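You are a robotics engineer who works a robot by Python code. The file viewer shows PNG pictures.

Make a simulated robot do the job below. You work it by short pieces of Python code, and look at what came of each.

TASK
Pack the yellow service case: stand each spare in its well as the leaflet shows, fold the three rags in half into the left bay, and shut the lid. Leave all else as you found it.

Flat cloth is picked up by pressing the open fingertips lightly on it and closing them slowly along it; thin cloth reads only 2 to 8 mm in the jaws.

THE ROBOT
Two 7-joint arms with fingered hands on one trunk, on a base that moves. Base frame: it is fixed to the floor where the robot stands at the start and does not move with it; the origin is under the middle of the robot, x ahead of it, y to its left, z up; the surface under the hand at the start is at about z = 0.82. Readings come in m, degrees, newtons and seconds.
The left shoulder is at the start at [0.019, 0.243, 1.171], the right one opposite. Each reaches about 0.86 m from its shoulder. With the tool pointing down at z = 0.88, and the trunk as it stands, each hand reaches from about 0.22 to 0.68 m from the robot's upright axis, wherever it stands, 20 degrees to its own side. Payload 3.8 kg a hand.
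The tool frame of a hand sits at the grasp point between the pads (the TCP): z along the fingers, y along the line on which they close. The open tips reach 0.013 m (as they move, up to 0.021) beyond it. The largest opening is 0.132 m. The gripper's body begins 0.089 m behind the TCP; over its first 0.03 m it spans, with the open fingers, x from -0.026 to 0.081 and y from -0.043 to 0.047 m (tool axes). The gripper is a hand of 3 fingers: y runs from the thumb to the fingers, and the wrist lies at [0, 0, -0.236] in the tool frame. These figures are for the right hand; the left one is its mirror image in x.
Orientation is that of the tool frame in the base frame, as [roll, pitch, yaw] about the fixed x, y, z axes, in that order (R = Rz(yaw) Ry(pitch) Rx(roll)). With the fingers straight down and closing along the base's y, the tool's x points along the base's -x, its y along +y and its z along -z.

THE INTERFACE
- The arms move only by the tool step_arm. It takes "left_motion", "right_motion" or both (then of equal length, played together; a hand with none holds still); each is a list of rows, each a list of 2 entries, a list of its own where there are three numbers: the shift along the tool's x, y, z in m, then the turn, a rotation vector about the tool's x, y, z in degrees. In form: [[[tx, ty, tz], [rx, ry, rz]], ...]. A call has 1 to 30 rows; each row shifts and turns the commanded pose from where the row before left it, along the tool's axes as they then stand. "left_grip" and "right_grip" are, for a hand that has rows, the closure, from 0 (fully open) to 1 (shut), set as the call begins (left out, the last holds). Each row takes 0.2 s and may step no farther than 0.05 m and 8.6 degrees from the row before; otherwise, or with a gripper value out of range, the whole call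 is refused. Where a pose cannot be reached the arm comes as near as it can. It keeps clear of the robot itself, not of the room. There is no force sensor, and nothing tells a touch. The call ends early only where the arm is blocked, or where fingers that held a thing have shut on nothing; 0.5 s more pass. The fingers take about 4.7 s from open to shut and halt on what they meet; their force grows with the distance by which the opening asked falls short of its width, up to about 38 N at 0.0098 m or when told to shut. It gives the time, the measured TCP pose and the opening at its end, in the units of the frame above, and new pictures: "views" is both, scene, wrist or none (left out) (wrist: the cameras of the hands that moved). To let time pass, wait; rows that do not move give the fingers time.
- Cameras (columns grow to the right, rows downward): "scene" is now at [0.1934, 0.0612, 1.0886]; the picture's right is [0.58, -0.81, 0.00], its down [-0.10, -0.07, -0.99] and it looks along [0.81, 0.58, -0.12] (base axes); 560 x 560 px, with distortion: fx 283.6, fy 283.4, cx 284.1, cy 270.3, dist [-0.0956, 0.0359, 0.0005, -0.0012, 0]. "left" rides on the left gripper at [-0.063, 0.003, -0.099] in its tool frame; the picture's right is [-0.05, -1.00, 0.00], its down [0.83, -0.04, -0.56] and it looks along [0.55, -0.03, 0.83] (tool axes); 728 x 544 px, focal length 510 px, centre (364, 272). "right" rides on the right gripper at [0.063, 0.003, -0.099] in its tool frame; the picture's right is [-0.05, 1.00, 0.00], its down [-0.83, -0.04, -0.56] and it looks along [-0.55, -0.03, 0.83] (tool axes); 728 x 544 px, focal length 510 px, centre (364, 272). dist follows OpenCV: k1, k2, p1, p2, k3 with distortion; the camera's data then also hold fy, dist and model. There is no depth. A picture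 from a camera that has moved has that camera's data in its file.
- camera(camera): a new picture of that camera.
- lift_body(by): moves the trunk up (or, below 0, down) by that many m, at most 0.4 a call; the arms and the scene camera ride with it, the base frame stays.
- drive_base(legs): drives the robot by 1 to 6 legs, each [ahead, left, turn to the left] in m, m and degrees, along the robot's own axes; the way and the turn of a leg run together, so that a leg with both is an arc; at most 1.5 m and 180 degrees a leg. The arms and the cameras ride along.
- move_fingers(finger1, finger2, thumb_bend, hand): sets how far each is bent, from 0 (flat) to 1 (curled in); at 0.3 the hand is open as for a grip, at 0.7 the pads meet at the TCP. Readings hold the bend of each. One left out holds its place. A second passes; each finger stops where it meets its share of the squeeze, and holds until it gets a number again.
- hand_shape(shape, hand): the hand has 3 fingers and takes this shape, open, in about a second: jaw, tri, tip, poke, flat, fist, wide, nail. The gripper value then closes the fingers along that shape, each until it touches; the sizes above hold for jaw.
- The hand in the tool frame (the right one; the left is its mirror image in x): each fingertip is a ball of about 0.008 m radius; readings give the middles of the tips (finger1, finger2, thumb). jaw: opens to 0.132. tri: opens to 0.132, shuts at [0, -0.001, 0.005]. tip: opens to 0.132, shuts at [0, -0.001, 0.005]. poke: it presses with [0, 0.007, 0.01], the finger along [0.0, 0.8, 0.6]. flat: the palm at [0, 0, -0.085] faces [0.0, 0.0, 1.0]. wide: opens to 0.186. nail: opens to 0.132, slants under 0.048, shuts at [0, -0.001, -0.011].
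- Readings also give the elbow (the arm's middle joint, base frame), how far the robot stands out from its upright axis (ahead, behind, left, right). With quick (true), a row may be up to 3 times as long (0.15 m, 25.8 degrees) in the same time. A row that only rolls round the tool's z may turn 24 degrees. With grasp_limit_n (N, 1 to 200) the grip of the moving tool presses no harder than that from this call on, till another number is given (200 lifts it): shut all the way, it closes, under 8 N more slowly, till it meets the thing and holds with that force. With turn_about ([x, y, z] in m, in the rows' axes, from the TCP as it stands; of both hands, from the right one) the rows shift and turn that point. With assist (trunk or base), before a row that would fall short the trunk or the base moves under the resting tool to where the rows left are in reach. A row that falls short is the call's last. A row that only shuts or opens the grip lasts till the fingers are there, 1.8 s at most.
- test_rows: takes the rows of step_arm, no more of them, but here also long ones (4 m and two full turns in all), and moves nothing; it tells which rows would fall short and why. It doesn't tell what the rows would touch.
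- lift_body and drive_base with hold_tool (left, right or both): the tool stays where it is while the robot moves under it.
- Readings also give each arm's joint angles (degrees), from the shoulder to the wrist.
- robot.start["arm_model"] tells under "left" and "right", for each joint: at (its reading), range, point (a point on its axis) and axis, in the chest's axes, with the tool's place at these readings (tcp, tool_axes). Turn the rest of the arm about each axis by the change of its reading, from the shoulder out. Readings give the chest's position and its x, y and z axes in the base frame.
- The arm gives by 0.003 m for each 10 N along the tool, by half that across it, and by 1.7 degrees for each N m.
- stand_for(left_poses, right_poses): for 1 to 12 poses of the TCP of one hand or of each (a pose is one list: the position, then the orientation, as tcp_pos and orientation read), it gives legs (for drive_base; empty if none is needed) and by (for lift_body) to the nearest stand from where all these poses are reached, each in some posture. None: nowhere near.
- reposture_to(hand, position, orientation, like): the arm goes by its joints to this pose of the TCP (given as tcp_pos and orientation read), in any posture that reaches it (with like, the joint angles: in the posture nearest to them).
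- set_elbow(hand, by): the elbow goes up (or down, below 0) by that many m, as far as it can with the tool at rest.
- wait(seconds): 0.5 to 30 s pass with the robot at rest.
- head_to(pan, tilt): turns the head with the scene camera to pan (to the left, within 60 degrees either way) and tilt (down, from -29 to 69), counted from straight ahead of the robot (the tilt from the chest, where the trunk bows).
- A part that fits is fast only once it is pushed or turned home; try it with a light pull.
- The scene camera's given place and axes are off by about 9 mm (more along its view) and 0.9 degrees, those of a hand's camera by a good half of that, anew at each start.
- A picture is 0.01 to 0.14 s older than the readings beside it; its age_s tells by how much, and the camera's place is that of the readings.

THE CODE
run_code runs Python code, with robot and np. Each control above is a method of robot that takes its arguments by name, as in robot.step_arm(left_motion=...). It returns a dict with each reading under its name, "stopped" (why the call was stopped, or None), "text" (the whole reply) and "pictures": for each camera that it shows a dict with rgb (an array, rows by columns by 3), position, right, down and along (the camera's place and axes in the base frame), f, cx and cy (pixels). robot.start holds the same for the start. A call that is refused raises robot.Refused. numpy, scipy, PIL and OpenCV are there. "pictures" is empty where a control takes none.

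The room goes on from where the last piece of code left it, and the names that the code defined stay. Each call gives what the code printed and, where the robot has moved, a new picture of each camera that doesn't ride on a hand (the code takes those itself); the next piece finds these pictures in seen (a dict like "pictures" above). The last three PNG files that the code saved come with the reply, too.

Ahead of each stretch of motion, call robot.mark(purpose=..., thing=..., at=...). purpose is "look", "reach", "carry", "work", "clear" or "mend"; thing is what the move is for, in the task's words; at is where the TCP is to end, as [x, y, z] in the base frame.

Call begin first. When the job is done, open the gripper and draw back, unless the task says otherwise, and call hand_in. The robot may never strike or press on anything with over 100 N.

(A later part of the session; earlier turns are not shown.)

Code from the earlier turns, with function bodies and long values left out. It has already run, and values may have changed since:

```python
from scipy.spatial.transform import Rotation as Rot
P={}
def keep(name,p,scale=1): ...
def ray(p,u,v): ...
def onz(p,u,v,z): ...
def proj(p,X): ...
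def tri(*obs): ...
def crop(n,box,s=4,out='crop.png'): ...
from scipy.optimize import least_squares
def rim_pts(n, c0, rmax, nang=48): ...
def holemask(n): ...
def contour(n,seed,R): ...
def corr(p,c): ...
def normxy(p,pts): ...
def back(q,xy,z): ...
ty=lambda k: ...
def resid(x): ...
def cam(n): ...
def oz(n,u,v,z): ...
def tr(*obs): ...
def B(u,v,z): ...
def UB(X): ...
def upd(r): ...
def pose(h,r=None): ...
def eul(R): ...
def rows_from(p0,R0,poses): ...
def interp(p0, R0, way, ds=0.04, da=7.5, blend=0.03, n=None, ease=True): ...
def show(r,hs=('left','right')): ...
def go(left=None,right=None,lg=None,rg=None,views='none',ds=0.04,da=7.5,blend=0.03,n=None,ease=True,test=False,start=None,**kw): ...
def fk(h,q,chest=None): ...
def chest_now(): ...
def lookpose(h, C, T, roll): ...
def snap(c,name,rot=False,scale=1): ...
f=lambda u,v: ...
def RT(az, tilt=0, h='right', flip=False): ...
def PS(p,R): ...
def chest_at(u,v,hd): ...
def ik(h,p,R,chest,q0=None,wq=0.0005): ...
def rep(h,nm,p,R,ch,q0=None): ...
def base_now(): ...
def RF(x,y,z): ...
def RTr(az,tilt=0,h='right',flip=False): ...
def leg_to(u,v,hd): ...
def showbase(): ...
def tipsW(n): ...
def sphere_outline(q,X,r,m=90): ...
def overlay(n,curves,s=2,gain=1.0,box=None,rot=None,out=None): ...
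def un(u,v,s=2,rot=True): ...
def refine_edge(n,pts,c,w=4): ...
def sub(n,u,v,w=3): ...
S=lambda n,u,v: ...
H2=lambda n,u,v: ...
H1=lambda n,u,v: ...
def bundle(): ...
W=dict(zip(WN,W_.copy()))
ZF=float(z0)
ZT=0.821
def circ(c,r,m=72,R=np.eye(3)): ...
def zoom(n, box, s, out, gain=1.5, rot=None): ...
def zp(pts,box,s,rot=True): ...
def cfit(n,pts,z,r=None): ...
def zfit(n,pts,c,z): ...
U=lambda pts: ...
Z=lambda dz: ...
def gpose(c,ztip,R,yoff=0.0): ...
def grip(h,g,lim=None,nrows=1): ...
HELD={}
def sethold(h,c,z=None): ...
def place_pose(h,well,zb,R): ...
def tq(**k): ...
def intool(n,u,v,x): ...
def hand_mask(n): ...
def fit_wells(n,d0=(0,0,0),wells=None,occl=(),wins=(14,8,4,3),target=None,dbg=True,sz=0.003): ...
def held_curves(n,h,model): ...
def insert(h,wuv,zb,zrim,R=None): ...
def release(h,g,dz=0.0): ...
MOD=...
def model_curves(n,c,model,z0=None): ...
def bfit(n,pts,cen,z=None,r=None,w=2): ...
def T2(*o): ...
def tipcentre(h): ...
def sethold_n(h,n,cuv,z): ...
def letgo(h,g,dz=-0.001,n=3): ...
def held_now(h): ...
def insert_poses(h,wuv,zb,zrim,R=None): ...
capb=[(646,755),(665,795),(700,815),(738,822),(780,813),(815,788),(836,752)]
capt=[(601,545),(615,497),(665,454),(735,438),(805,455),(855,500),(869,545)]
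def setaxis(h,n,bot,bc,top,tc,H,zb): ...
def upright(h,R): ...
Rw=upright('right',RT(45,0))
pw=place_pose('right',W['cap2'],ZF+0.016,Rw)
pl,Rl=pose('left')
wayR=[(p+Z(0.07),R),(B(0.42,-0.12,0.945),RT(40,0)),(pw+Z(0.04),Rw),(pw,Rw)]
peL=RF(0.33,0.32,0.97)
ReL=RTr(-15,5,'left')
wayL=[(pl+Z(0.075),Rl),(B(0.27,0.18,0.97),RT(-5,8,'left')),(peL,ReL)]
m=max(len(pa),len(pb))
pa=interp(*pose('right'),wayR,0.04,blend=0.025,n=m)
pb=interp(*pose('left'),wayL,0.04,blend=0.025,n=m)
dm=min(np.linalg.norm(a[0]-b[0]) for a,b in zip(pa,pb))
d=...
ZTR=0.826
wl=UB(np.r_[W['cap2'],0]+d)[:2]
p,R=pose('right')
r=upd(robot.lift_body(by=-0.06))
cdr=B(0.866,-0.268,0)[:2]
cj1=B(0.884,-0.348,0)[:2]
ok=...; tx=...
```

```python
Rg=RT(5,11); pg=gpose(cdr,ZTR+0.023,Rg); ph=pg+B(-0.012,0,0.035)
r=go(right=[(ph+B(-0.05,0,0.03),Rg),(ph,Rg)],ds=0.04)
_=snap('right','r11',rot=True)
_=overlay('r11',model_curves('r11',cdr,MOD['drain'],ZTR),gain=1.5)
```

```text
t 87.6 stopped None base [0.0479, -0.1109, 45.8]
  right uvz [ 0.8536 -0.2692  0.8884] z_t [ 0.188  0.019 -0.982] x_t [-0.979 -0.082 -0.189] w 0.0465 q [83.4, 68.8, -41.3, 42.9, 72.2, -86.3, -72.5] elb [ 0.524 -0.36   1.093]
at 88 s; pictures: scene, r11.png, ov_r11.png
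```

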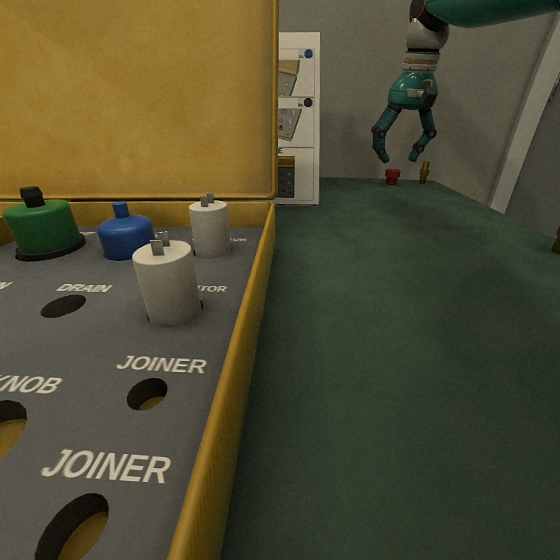

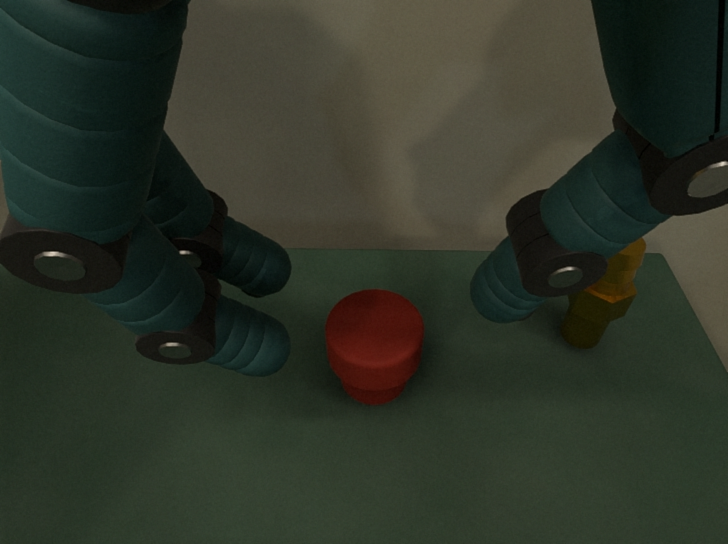

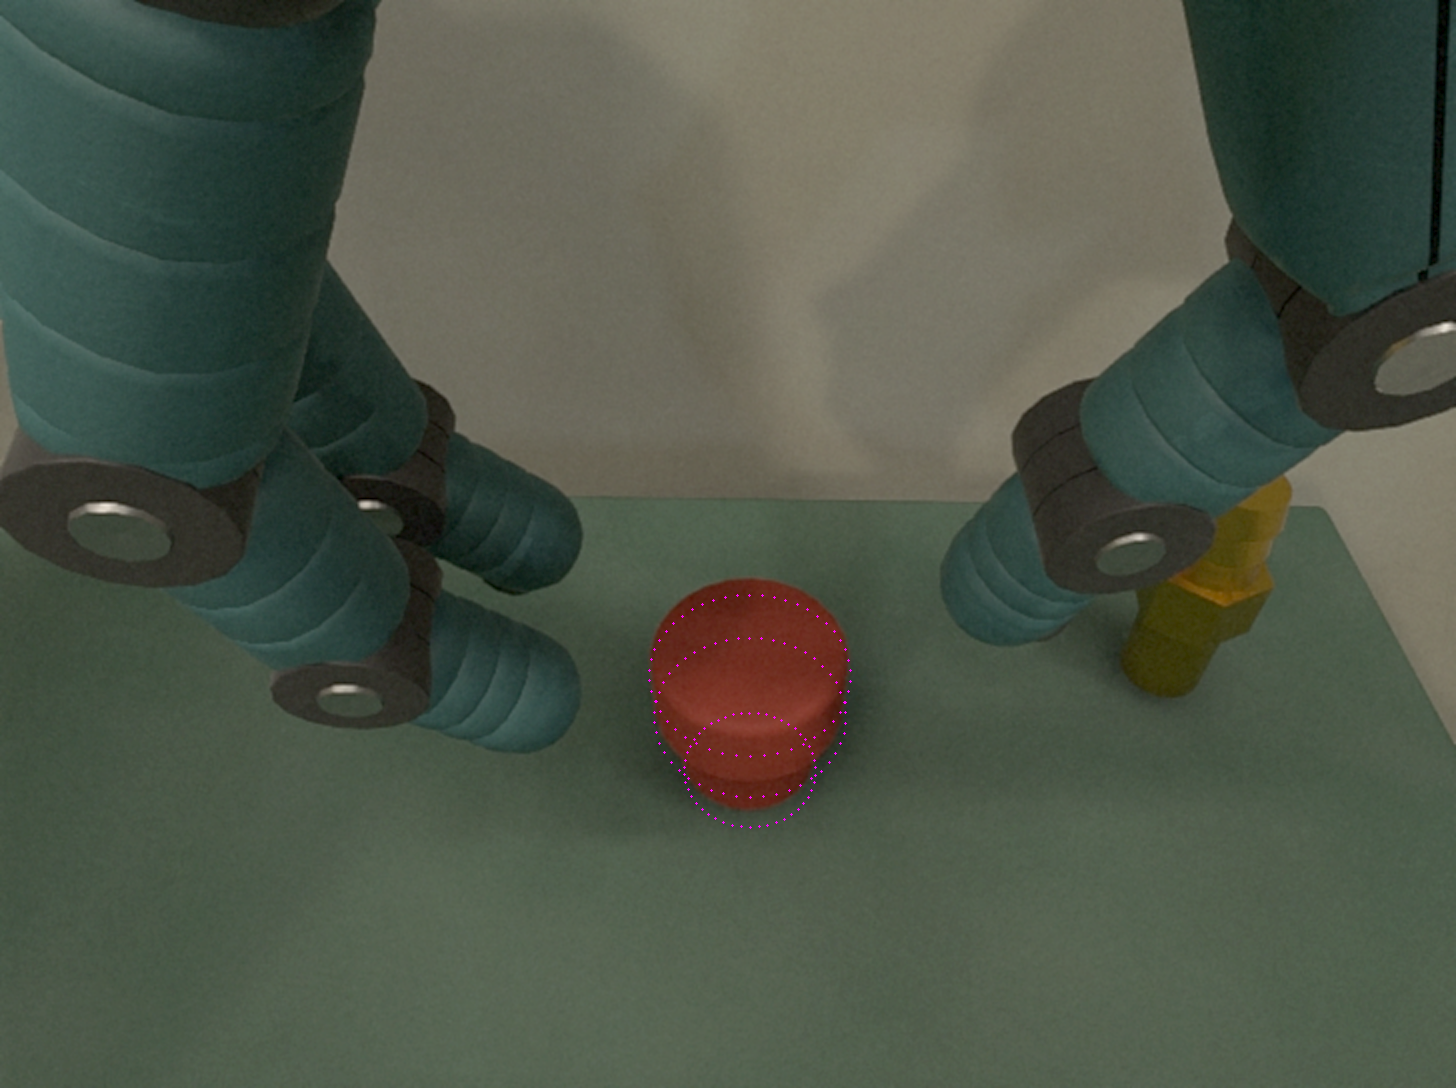

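```python
dtop=[(652,655),(666,615),(705,587),(750,578),(797,587),(835,615),(848,655)]; dbot=[(692,782),(715,801),(748,808),(780,802),(803,783)]; dhb=[(660,728),(690,763),(748,782),(805,765),(838,726)]
for z in (0.821,0.824,0.827):
    print(z); bfit('r11',dtop,(750,655),z+.028); bfit('r11',dbot,(748,752),z); bfit('r11',dhb,(749,700),z+.017)
    bfit('r11',[(1121,665),(1133,687),(1165,697),(1192,690),(1202,677)],(1162,662),z); print(UB(oz('r11',*un(1328,507),z)))
```

```text
0.821
r11 uv [ 0.8743 -0.2677] r 0.0166 e 0.0002
r11 uv [ 0.8729 -0.2675] r 0.0124 e 0.0001
r11 uv [ 0.8721 -0.2677] r 0.0163 e 0.0001
r11 uv [ 0.8942 -0.3494] r 0.0079 e 0.0002
[ 0.9408 -0.4     0.821 ]
0.824
r11 uv [ 0.8719 -0.2678] r 0.0162 e 0.0002
r11 uv [ 0.8709 -0.2676] r 0.0121 e 0.0001
r11 uv [ 0.87   -0.2678] r 0.016 e 0.0001
r11 uv [ 0.8919 -0.3479] r 0.0077 e 0.0002
[ 0.9376 -0.3976  0.824 ]
0.827
r11 uv [ 0.8695 -0.2678] r 0.0159 e 0.0002
r11 uv [ 0.869  -0.2676] r 0.0119 e 0.0001
r11 uv [ 0.8678 -0.2678] r 0.0157 e 0.0001
r11 uv [ 0.8895 -0.3464] r 0.0076 e 0.0002
[ 0.9344 -0.3952  0.827 ]
at 88 s; pictures: none, as the robot has not moved
```

```python
cdr=B(0.8693,-0.2677,0)[:2]; pg=gpose(cdr,ZTR+0.0225,Rg,0.0015)
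ok,tx=tq(right=[(pg+Z(0.018),Rg),(pg,Rg)],ds=0.02,blend=0.01); print(tx)
if ok:
    r=go(right=[(pg+Z(0.018),Rg),(pg,Rg)],ds=0.02,blend=0.01)
    r=grip('right',1.0,8); tipcentre('right')
    _=snap('right','r12',rot=True); overlay('r12',[],gain=1.6);
```

```text
every row is in reach
t 88.6 stopped None base [0.0479, -0.1109, 45.8]
  right uvz [ 0.8683 -0.2698  0.853 ] z_t [ 0.191  0.01  -0.982] x_t [-0.978 -0.08  -0.191] w 0.0465 q [85.2, 63.1, -42.4, 31.1, 70.0, -81.5, -78.3] elb [ 0.53  -0.329  1.082]
t 90.3 None w 0.0242 [[0.012, 0.0203, 0.0047], [-0.0116, 0.0199, 0.005], [0.0001, -0.02, 0.0043]] [ 0.8685 -0.2697  0.853 ]
tip circle [0.0005 0.0018] 0.013789624991785768 [ 0.8688 -0.2679  0.848 ]
at 90 s; pictures: scene, r12.png, ov_r12.png
```

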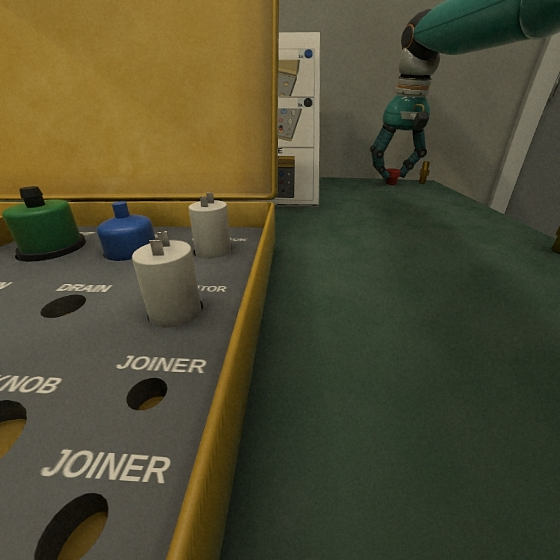

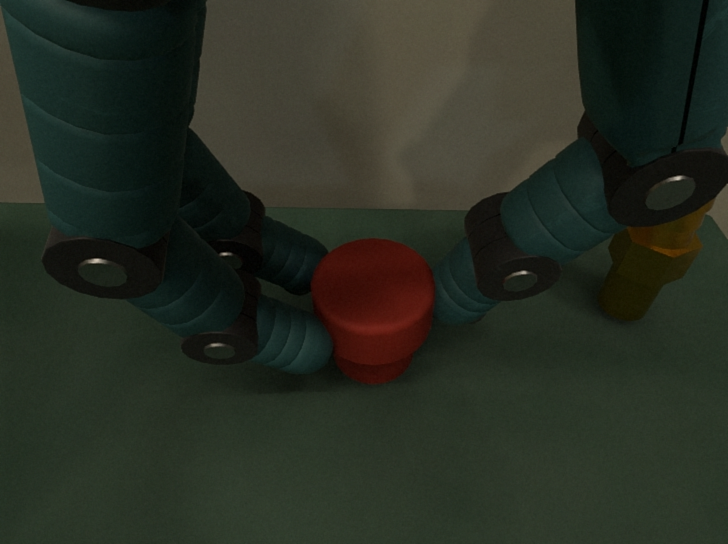

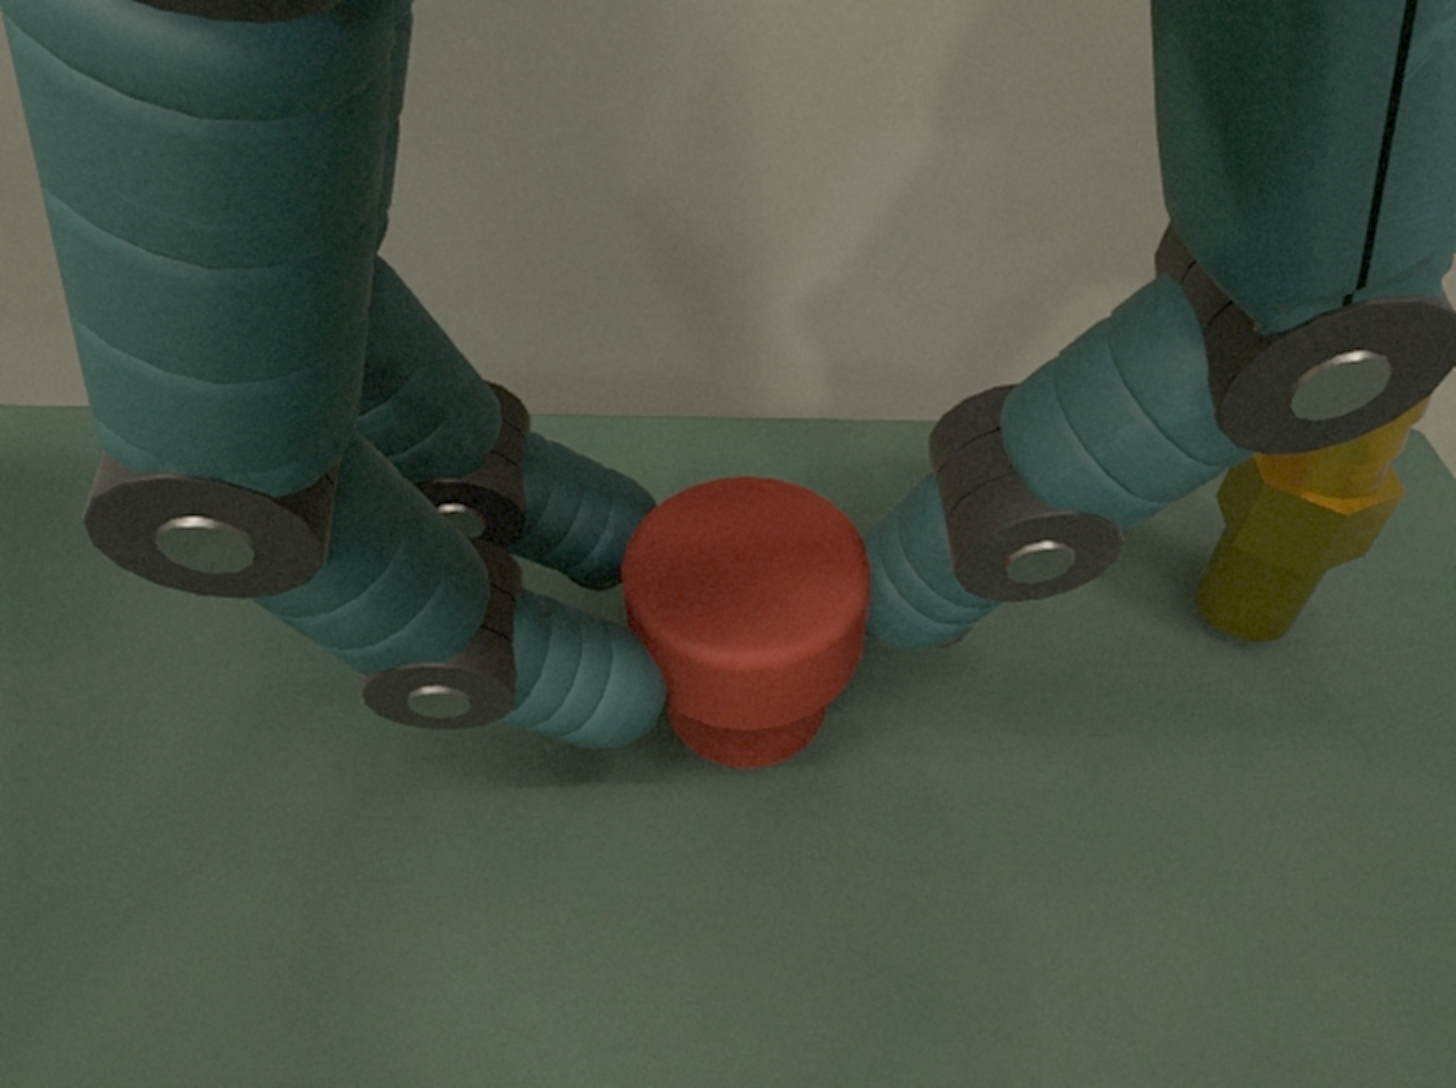

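```python
print('head at',UB(seen['scene']['position']))
d12b=[(672,727),(692,752),(720,764),(748,767),(778,762),(805,746),(822,720)]; d12t=[(622,570),(637,525),(685,489),(748,477),(812,491),(855,527),(869,572)]
setaxis('right','r12',d12b,(746,705),d12t,(746,572),0.0275,0.826)
HELD['right']['a']=pose('right')[1].T@np.array([0,0,1.])
Rw=RT(50,11); pw=place_pose('right',W['drain2'],ZF+0.014,Rw)
p,R=pose('right')
way=[(p+B(-0.01,0,0.05),R),(B(0.55,-0.2,0.945),RT(30,11)),(B(0.42,-0.10,0.945),Rw),(B(0.385,0.02,0.945),Rw),(pw+Z(0.055),Rw),(pw,Rw)]
print(tq(right=way,ds=0.045,blend=0.025))
```

```text
head at [ 0.2098 -0.0632  0.9633]
r12 uv [ 0.8702 -0.2684] r 0.0117 e 0.0001
r12 uv [ 0.8723 -0.2682] r 0.0159 e 0.0003
{'o': array([0.0034, 0.0013, 0.0268]), 'a': array([-0.2673, -0.0031, -0.9636])} lean 4.4
(True, 'every row is in reach')
at 90 s; pictures: scene
```

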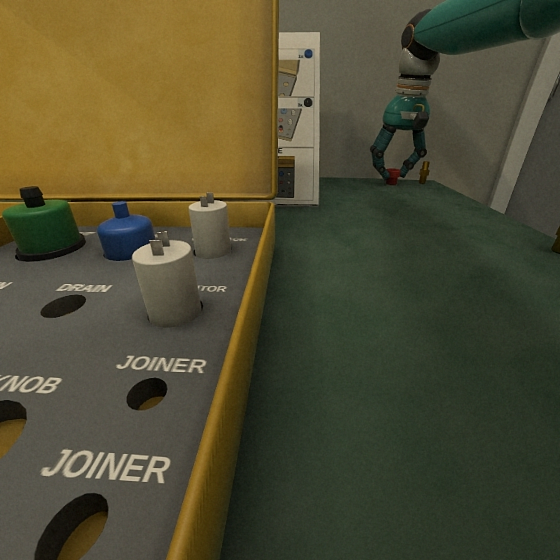

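```python
setaxis('right','r12',d12b,(746,705),d12t,(746,572),0.0287,0.826)
Rw=upright('right',RT(50,11)); pw=place_pose('right',W['drain2'],ZF+0.014,Rw)
way=[(p+B(-0.01,0,0.05),R),(B(0.55,-0.2,0.945),RT(30,11)),(B(0.42,-0.10,0.945),Rw),(B(0.385,0.02,0.945),Rw),(B(0.365,0.09,0.935),Rw),(pw,Rw)]
ok,tx=tq(right=way,ds=0.045,blend=0.02); print(tx)
if ok:
    robot.mark(purpose='carry',thing='drain',at=place_pose('right',W['drain2'],0.834,Rw).tolist())
    r=go(right=way,ds=0.045,blend=0.02)
    _=snap('right','r13',rot=True)
    d,cv=fit_wells('r13',d0=B(0,-.001,.0025),wells=['drain1','drain2','knob2','knob3'],occl=[[(610,470),(880,470),(828,720),(808,752),(748,774),(688,757),(665,727)]],target='drain2')
    _=overlay('r13',cv+held_curves('r13','right',MOD['drain']),gain=1.7)
```

```text
r12 uv [ 0.8702 -0.2684] r 0.0117 e 0.0001
r12 uv [ 0.8711 -0.2682] r 0.0157 e 0.0003
{'o': array([0.0034, 0.0013, 0.0268]), 'a': array([-0.2255, -0.0003, -0.9742])} lean 2.0
right hand would fall short: row 13 (row 13: joint 4, 6 at its end (1 is at the shoulder); short by 0.043 m and 4.0 degrees; another posture of the arm reaches the last p
at 90 s; pictures: scene
```

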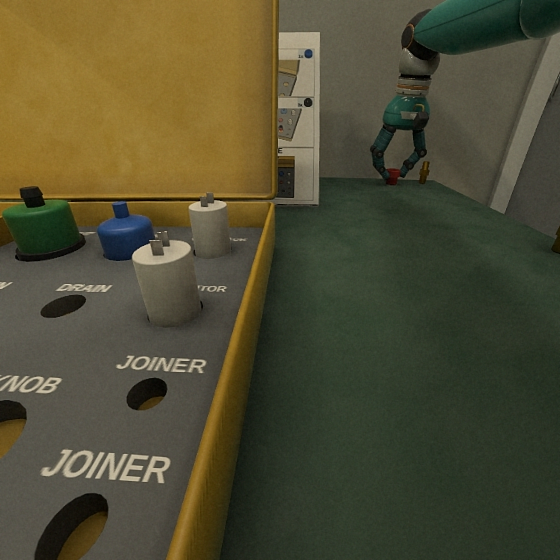

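```python
way=[(p+B(-0.01,0,0.05),R),(B(0.56,-0.19,0.94),RT(30,5)),(B(0.44,-0.10,0.94),RT(50,0)),(B(0.40,0.03,0.94),RT(52,4)),(B(0.365,0.09,0.93),Rw),(pw,Rw)]
ok,tx=tq(right=way,ds=0.045,blend=0.02); print(tx)
if ok:
    robot.mark(purpose='carry',thing='drain',at=place_pose('right',W['drain2'],0.834,Rw).tolist())
    r=go(right=way,ds=0.045,blend=0.02)
    _=snap('right','r13',rot=True)
    d,cv=fit_wells('r13',d0=B(0,-.001,.0025),wells=['drain1','drain2','knob2','knob3'],occl=[[(610,470),(880,470),(828,720),(808,752),(748,774),(688,757),(665,727)]],target='drain2')
    _=overlay('r13',cv+held_curves('r13','right',MOD['drain']),gain=1.7)
```

```text
every row is in reach
t 94.3 stopped None base [0.0479, -0.1109, 45.8]
  right uvz [0.359  0.0926 0.8832] z_t [ 0.15   0.17  -0.974] x_t [-0.622 -0.749 -0.227] w 0.0234 q [99.6, 38.7, -66.5, 122.6, 73.2, -95.8, -5.7] elb [ 0.516 -0.175  1.081]
r13 shift uvz mm [ 0.6 -1.6  1.7] {'drain2': 28, 'knob2': 25}
held bottom [0.3599 0.0954 0.8563] lean 0.4
at 94 s; pictures: scene, r13.png, ov_r13.png
```

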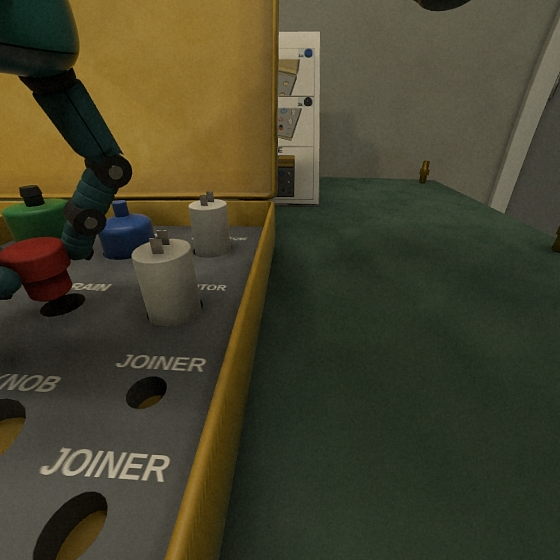

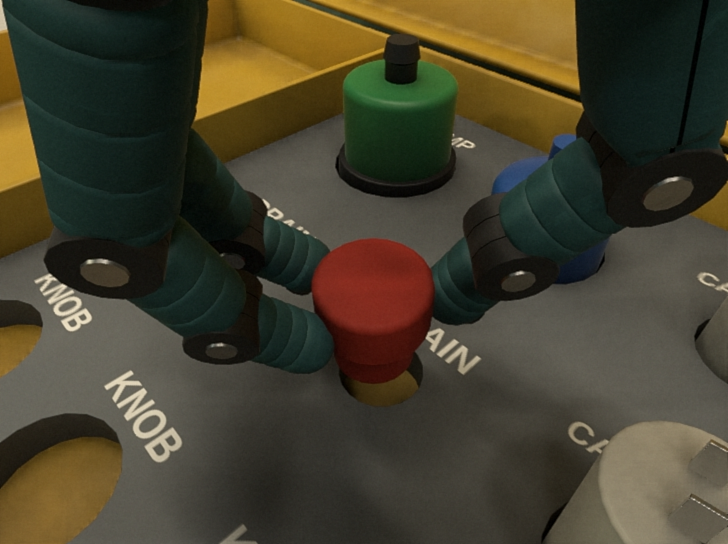

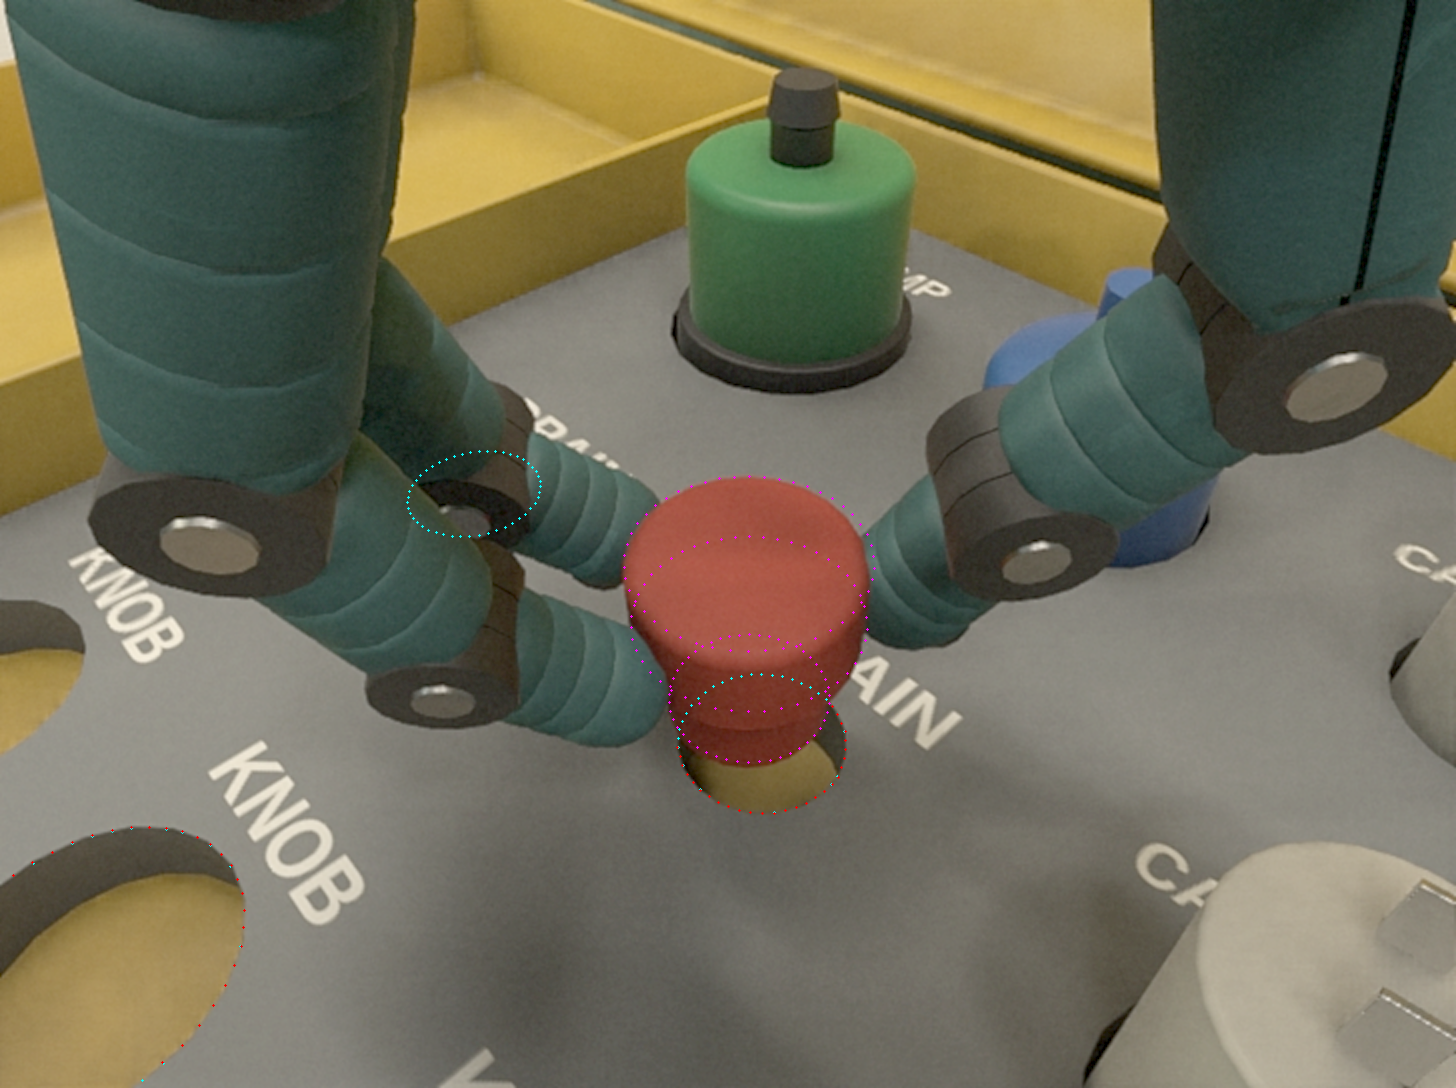

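```python
wl=UB(np.r_[W['drain2'],0]+d)[:2]; print(wl)
r=insert('right',wl,0.8345,ZF+0.002)
_=snap('right','r14',rot=True); overlay('r14',[],gain=1.6);
```

```text
[0.3621 0.0947]
t 95.6 stopped None base [0.0479, -0.1109, 45.8]
  right uvz [0.3614 0.0915 0.8614] z_t [ 0.149  0.171 -0.974] x_t [-0.622 -0.749 -0.227] w 0.0234 q [97.3, 38.8, -68.4, 122.4, 70.1, -94.1, -6.3] elb [ 0.516 -0.18   1.068]
want [0.3611 0.0918 0.8614] bottom at [0.3623 0.0944 0.8345]
at 96 s; pictures: scene, r14.png, ov_r14.png
```

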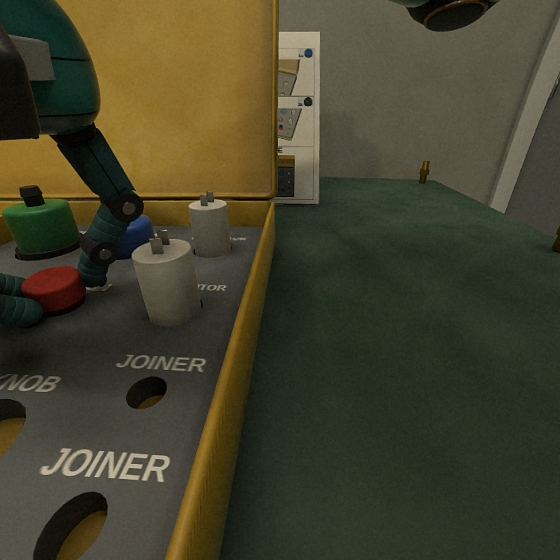

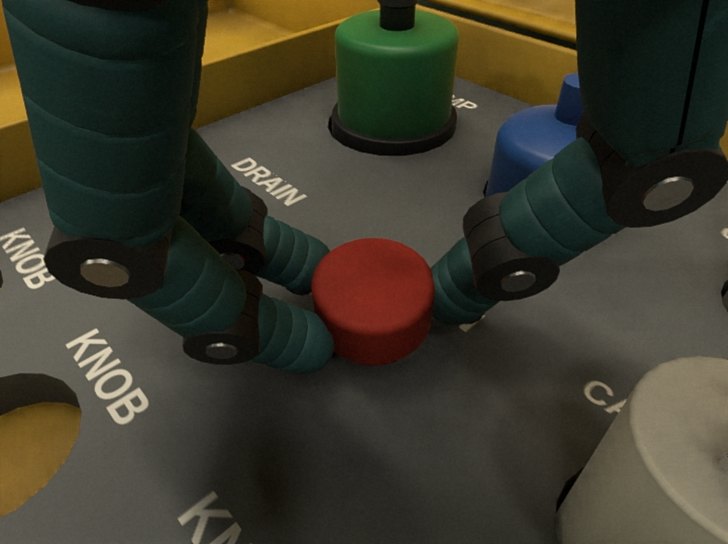

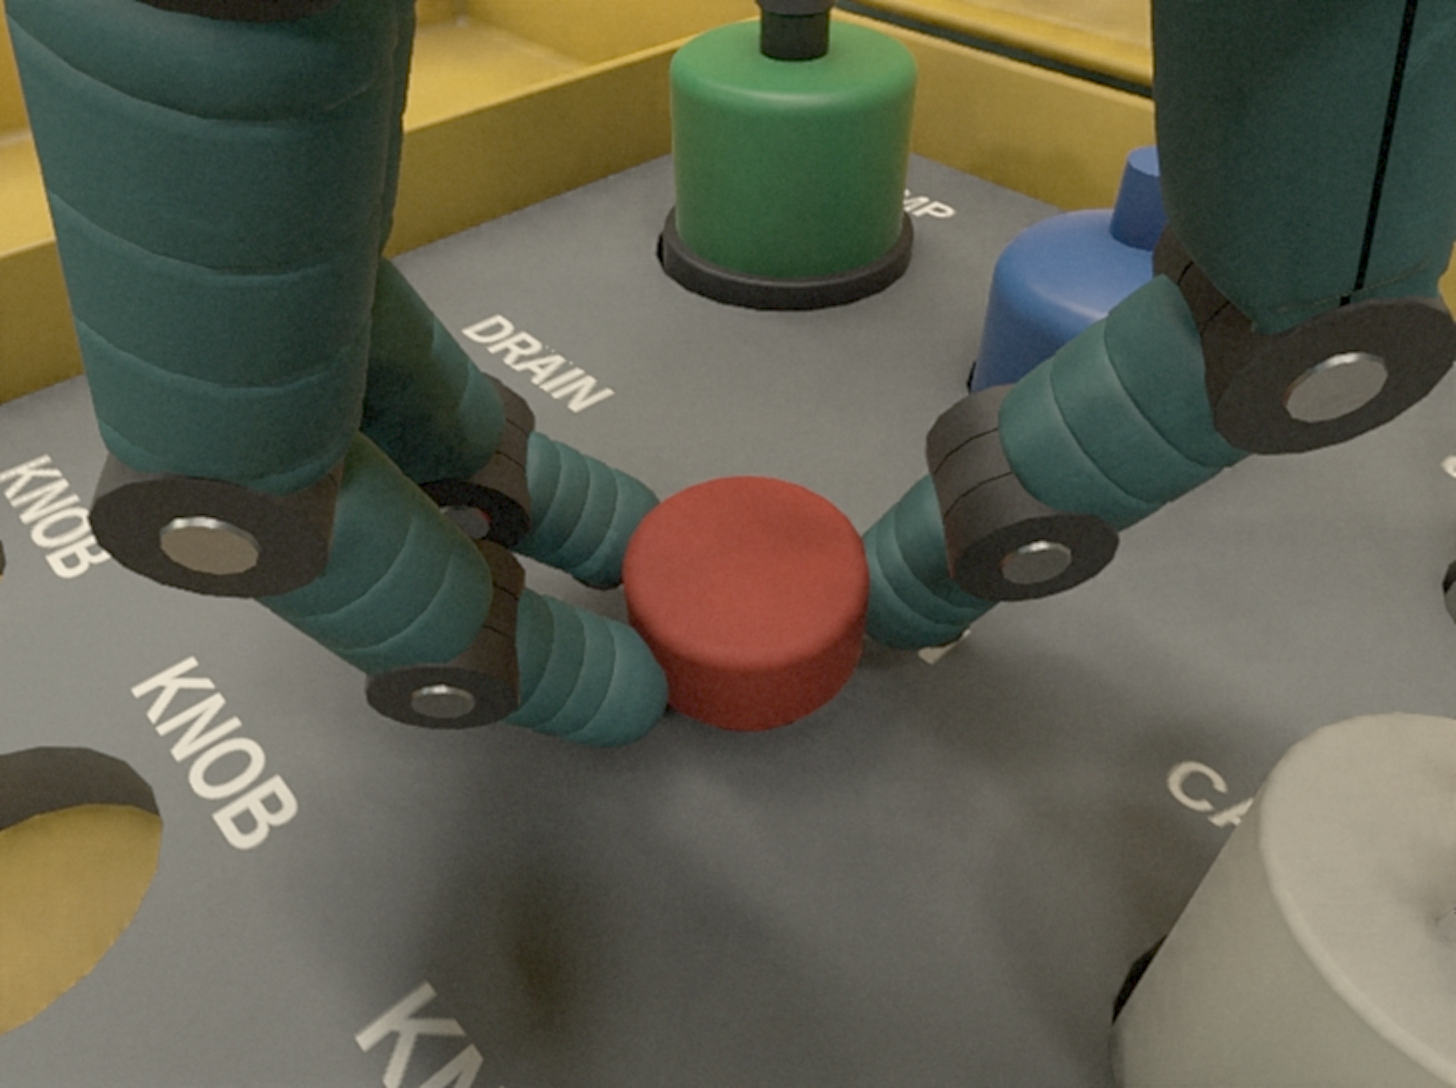

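```python
robot.mark(purpose='clear',thing='drain',at=(pose('right')[0]+Z(0.06)).tolist())
r=grip('right',0.72)
cj1=B(0.8903,-0.347,0)[:2]
Rg=RT(0,16); pg=gpose(cj1,ZTR+0.040,Rg,0.003); ph=pg+B(-0.016,0,0.032)
p,R=pose('right')
way=[(p+Z(0.07),R),(B(0.40,0.03,0.94),RT(52,4)),(B(0.44,-0.10,0.94),RT(50,0)),(B(0.60,-0.23,0.94),RT(25,8)),(ph+B(-0.05,0.005,0.025),Rg),(ph,Rg)]
ok,tx=tq(right=way+[(pg,Rg)],ds=0.045,blend=0.02); print(tx)
if ok:
    robot.mark(purpose='reach',thing='joiner',at=pg.tolist())
    r=go(right=way,ds=0.045,blend=0.02)
    _=snap('right','r15',rot=True); zoom('r15',(230,200,530,440),4,'z1.png',1.8)
```

```text
t 96.8 None w 0.0359 [[0.0119, 0.027, 0.0064], [-0.0116, 0.0255, 0.0046], [-0.0007, -0.027, 0.0038]] [0.3611 0.0914 0.8615]
every row is in reach
t 101.1 stopped None base [0.0479, -0.1109, 45.8]
  right uvz [ 0.8725 -0.3511  0.9008] z_t [ 0.272  0.004 -0.962] x_t [-0.962 -0.002 -0.272] w 0.0359 q [84.1, 77.8, -53.0, 40.8, 83.4, -77.5, -75.3] elb [ 0.514 -0.398  1.115]
at 101 s; pictures: scene, r15.png, z1.png
```

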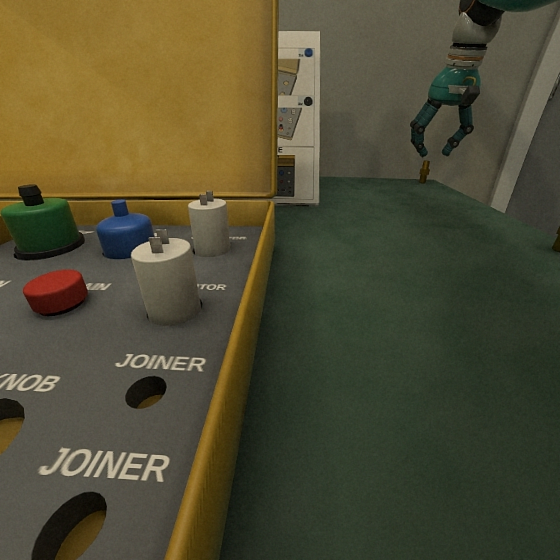

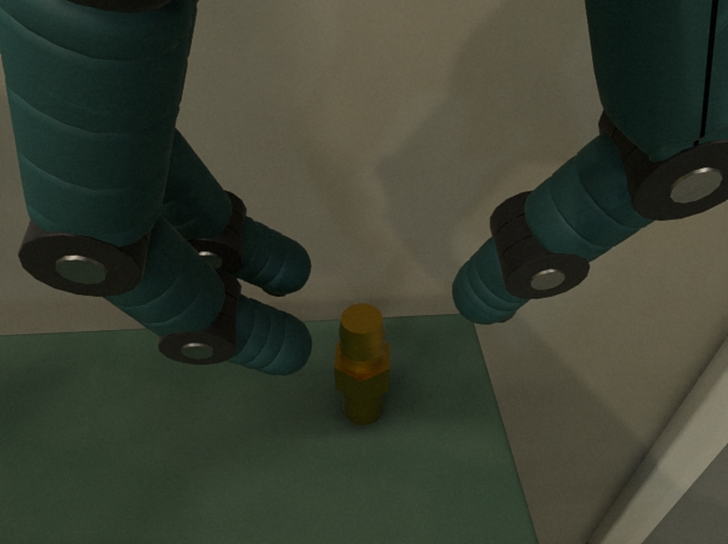

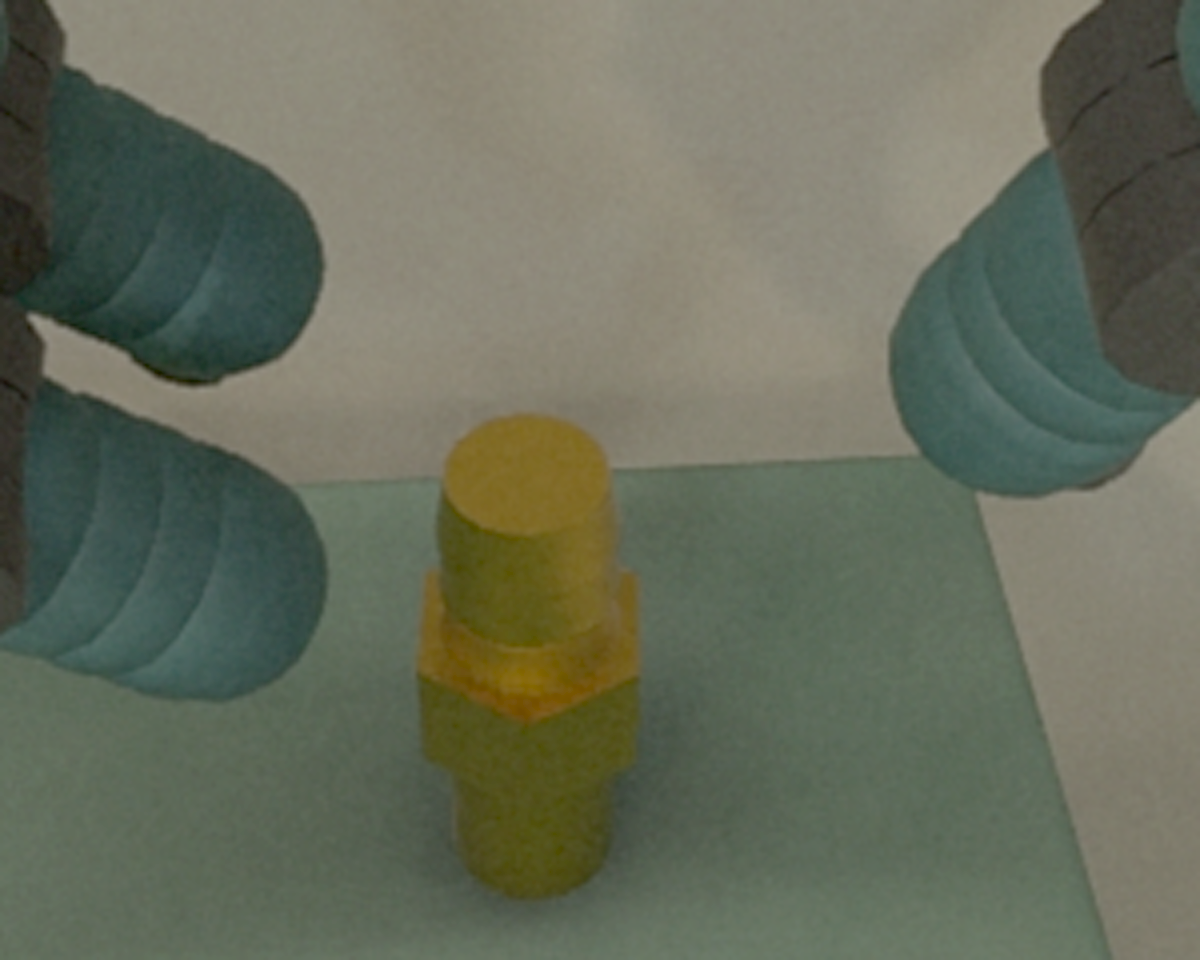

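```python
bx=np.array([230,200,530,440])
pb=refine_edge('r15',zp([(458,850),(478,882),(510,896),(535,899),(565,893),(592,878),(610,845)],bx,4),zp([(535,830)],bx,4)[0],1.5)
for z in (0.823,0.826):
    c,r_,e=cfit('r15',pb,z); print(UB(np.r_[c,0]),r_,e)
    print(' top',zfit('r15',zp([(444,475),(465,433),(525,414),(585,430),(608,472),(530,535)],bx,4),c,0.876)-np.array([z-ZT,0,0]))
    print(' hex top',zfit('r15',zp([(419,675),(528,722),(640,677),(637,573),(427,573)],bx,4),c,0.856)-np.array([z-ZT,0,0]))
    print(' hex bot',zfit('r15',zp([(426,758),(634,760)],bx,4),c,0.846)-np.array([z-ZT,0,0]))
    print(' barb',zfit('r15',zp([(438,585),(470,632),(528,648),(590,630),(620,580)],bx,4),c,0.866)-np.array([z-ZT,0,0]))
    print(' corner',UB(oz('r15',*un(474,314,1),z)))
```

```text
[ 0.8918 -0.3464  0.    ] 0.007563011533299108 7.826215394399118e-05
 top [0.0489 0.0067 0.0006]
 hex top [0.0306 0.0108 0.0005]
 hex bot [0.0132 0.0095 0.    ]
 barb [0.0364 0.0076 0.0004]
 corner [ 0.9381 -0.3991  0.823 ]
[ 0.8897 -0.3464  0.    ] 0.007426442863139516 7.684839232768165e-05
 top [0.048  0.0066 0.0005]
 hex top [0.03   0.0106 0.0005]
 hex bot [0.0129 0.0094 0.    ]
 barb [0.0357 0.0075 0.0004]
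 corner [ 0.9352 -0.3981  0.826 ]
at 101 s; pictures: none, as the robot has not moved
```

```python
cj1=B(0.8897,-0.3464,0)[:2]; pg=gpose(cj1,ZTR+0.0402,Rg,0.0025)
r=go(right=[(pg+B(-0.002,0,0.016),Rg),(pg,Rg)],ds=0.02,blend=0.008)
print(UB(pg))
r=grip('right',1.0,7.5); tipcentre('right')
_=snap('right','r16',rot=True); zoom('r16',(230,180,530,420),4,'z1.png',1.8)
```

```text
t 102.0 stopped None base [0.0479, -0.1109, 45.8]
  right uvz [ 0.8891 -0.3487  0.8708] z_t [ 0.276  0.004 -0.961] x_t [-0.961 -0.002 -0.276] w 0.0359 q [86.4, 70.3, -53.3, 27.1, 81.8, -74.4, -82.2] elb [ 0.525 -0.36   1.1  ]
[ 0.8883 -0.3489  0.871 ]
t 104.2 None w 0.0062 [[0.0117, 0.0117, 0.0057], [-0.0119, 0.0059, 0.0041], [-0.0001, -0.0119, 0.0029]] [ 0.8891 -0.3484  0.8707]
tip circle [0.0016 0.002 ] 0.006015929382641522 [ 0.889  -0.3464  0.8655]
at 104 s; pictures: scene, r16.png, z1.png
```

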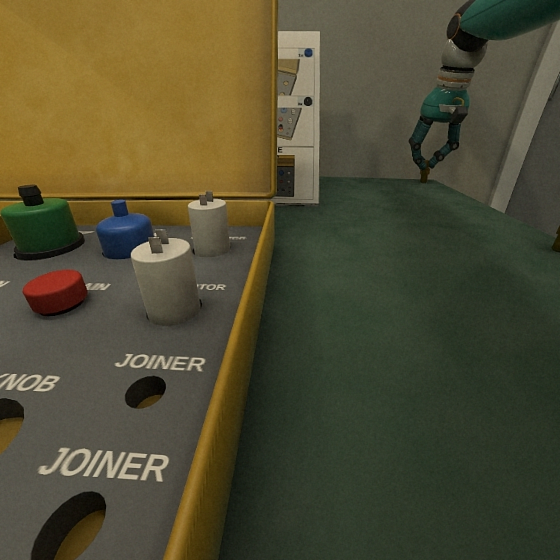

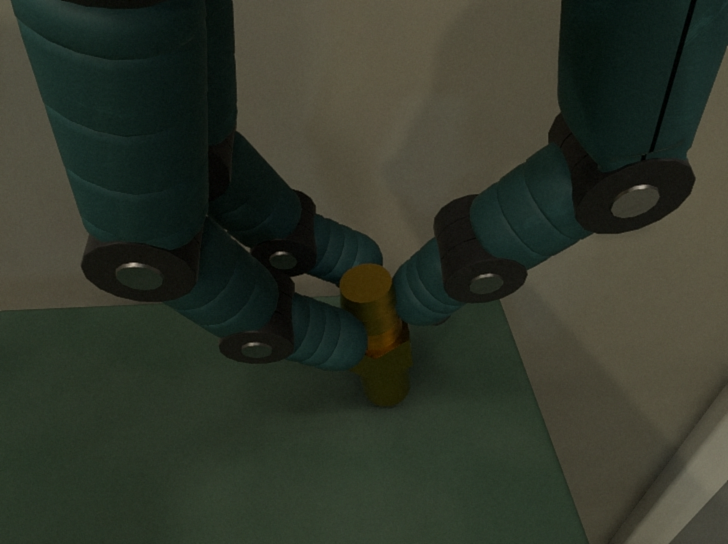

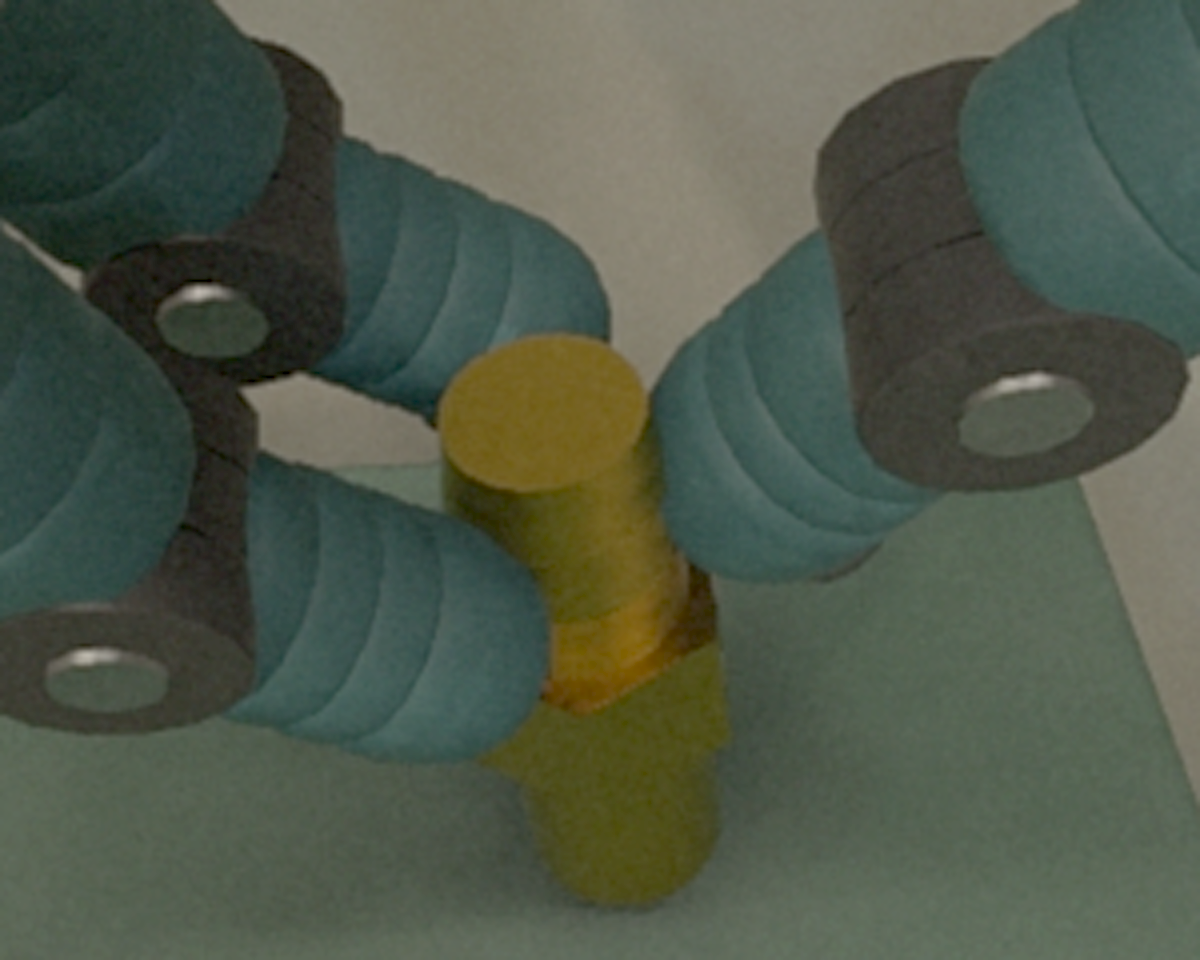

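```python
JM=dict(H=0.048,rt=0.0066,rb=0.00743,zh=0.030,rh=0.0106,zl=0.0175)
def fit_joiner(n,top,bot,hexs=(),prior=None,w0=0.002):
    h='left' if n[0]=='l' else 'right'; q=cam(n); p,R=pose(h,P[n]['state'])
    def dirs(pts):
        xy=normxy(P[n],pts); return q['along']+xy[:,:1]*q['right']+xy[:,1:]*q['down']
    Dt,Db=dirs(top),dirs(bot); Dh=[(dirs(np.array([pt]))[0],z) for pt,z in hexs]
    def rad(D,c,a):
        t=((c-q['position'])@a)/(D@a); return np.linalg.norm(q['position']+D*t[:,None]-c,axis=1)
    def f(x):
        a=np.r_[x[3:5],1]; a/=np.linalg.norm(a); o=x[:3]
        out=[(rad(Dt,o+a*JM['H'],a)-JM['rt'])/1e-4,(rad(Db,o,a)-JM['rb'])/1e-4]
        for D,z in Dh: out.append((rad(D[None],o+a*z,a)-JM['rh'])/3e-4)
        if prior is not None:
            T=p+np.array(P[n]['state'][h+'_fingertips'])@R.T
            out.append((np.linalg.norm(np.cross(T-o,a),axis=1)-prior)/0.0007)
        return np.concatenate(out)
    s=least_squares(f,np.r_[p+R[:,2]*0.005-Z(0.04),0,0],x_scale=[.001]*3+[.02]*2)
    a=np.r_[s.x[3:5],1]; a/=np.linalg.norm(a); o=s.x[:3]
    T=p+np.array(P[n]['state'][h+'_fingertips'])@R.T
    print('bottom',UB(o),'axis',UB(a).round(3),'lean',np.degrees(np.arccos(a[2])).round(1),'rms',np.sqrt((s.fun**2).mean()).round(2),'tips r',np.linalg.norm(np.cross(T-o,a),axis=1),'h',(T-o)@a)
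    return dict(o=R.T@(o-p),a=R.T@a)
bx=np.array([230,180,530,420])
top=refine_edge('r16',zp([(438,420),(465,365),(510,340),(560,334),(615,350),(648,405),(610,465),(530,491),(465,470)],bx,4),zp([(543,412)],bx,4)[0],1)
bot=refine_edge('r16',zp([(545,860),(570,890),(600,903),(630,906),(670,895),(700,868),(719,825)],bx,4),zp([(628,825)],bx,4)[0],1.2)
hx=[(zp([a],bx,4)[0],z) for a,z in [((585,712),.030),((718,642),.030)]]
J=fit_joiner('r16',top,bot,hx); J2=fit_joiner('r16',top,bot,hx,prior=0.0142); print(J,J2)
P['s7']=robot.camera(camera='scene')['pictures']['scene']; zoom('s7',(395,140,455,200),14,'z2.png',1.8)
```

```text
bottom [ 0.8925 -0.3512  0.8271] axis [-0.083  0.129  0.988] lean 8.8 rms 1.35 tips r [0.014  0.0132 0.0143] h [0.0375 0.0428 0.0394]
bottom [ 0.8924 -0.3512  0.8272] axis [-0.084  0.129  0.988] lean 8.9 rms 1.29 tips r [0.014  0.0133 0.0143] h [0.0374 0.0427 0.0393]
{'o': array([ 0.0088, -0.0029,  0.0429]), 'a': array([-0.1925,  0.1306, -0.9726])} {'o': array([ 0.0089, -0.0029,  0.0427]), 'a': array([-0.1914,  0.1305, -0.9728])}
at 104 s; pictures: z2.png
```

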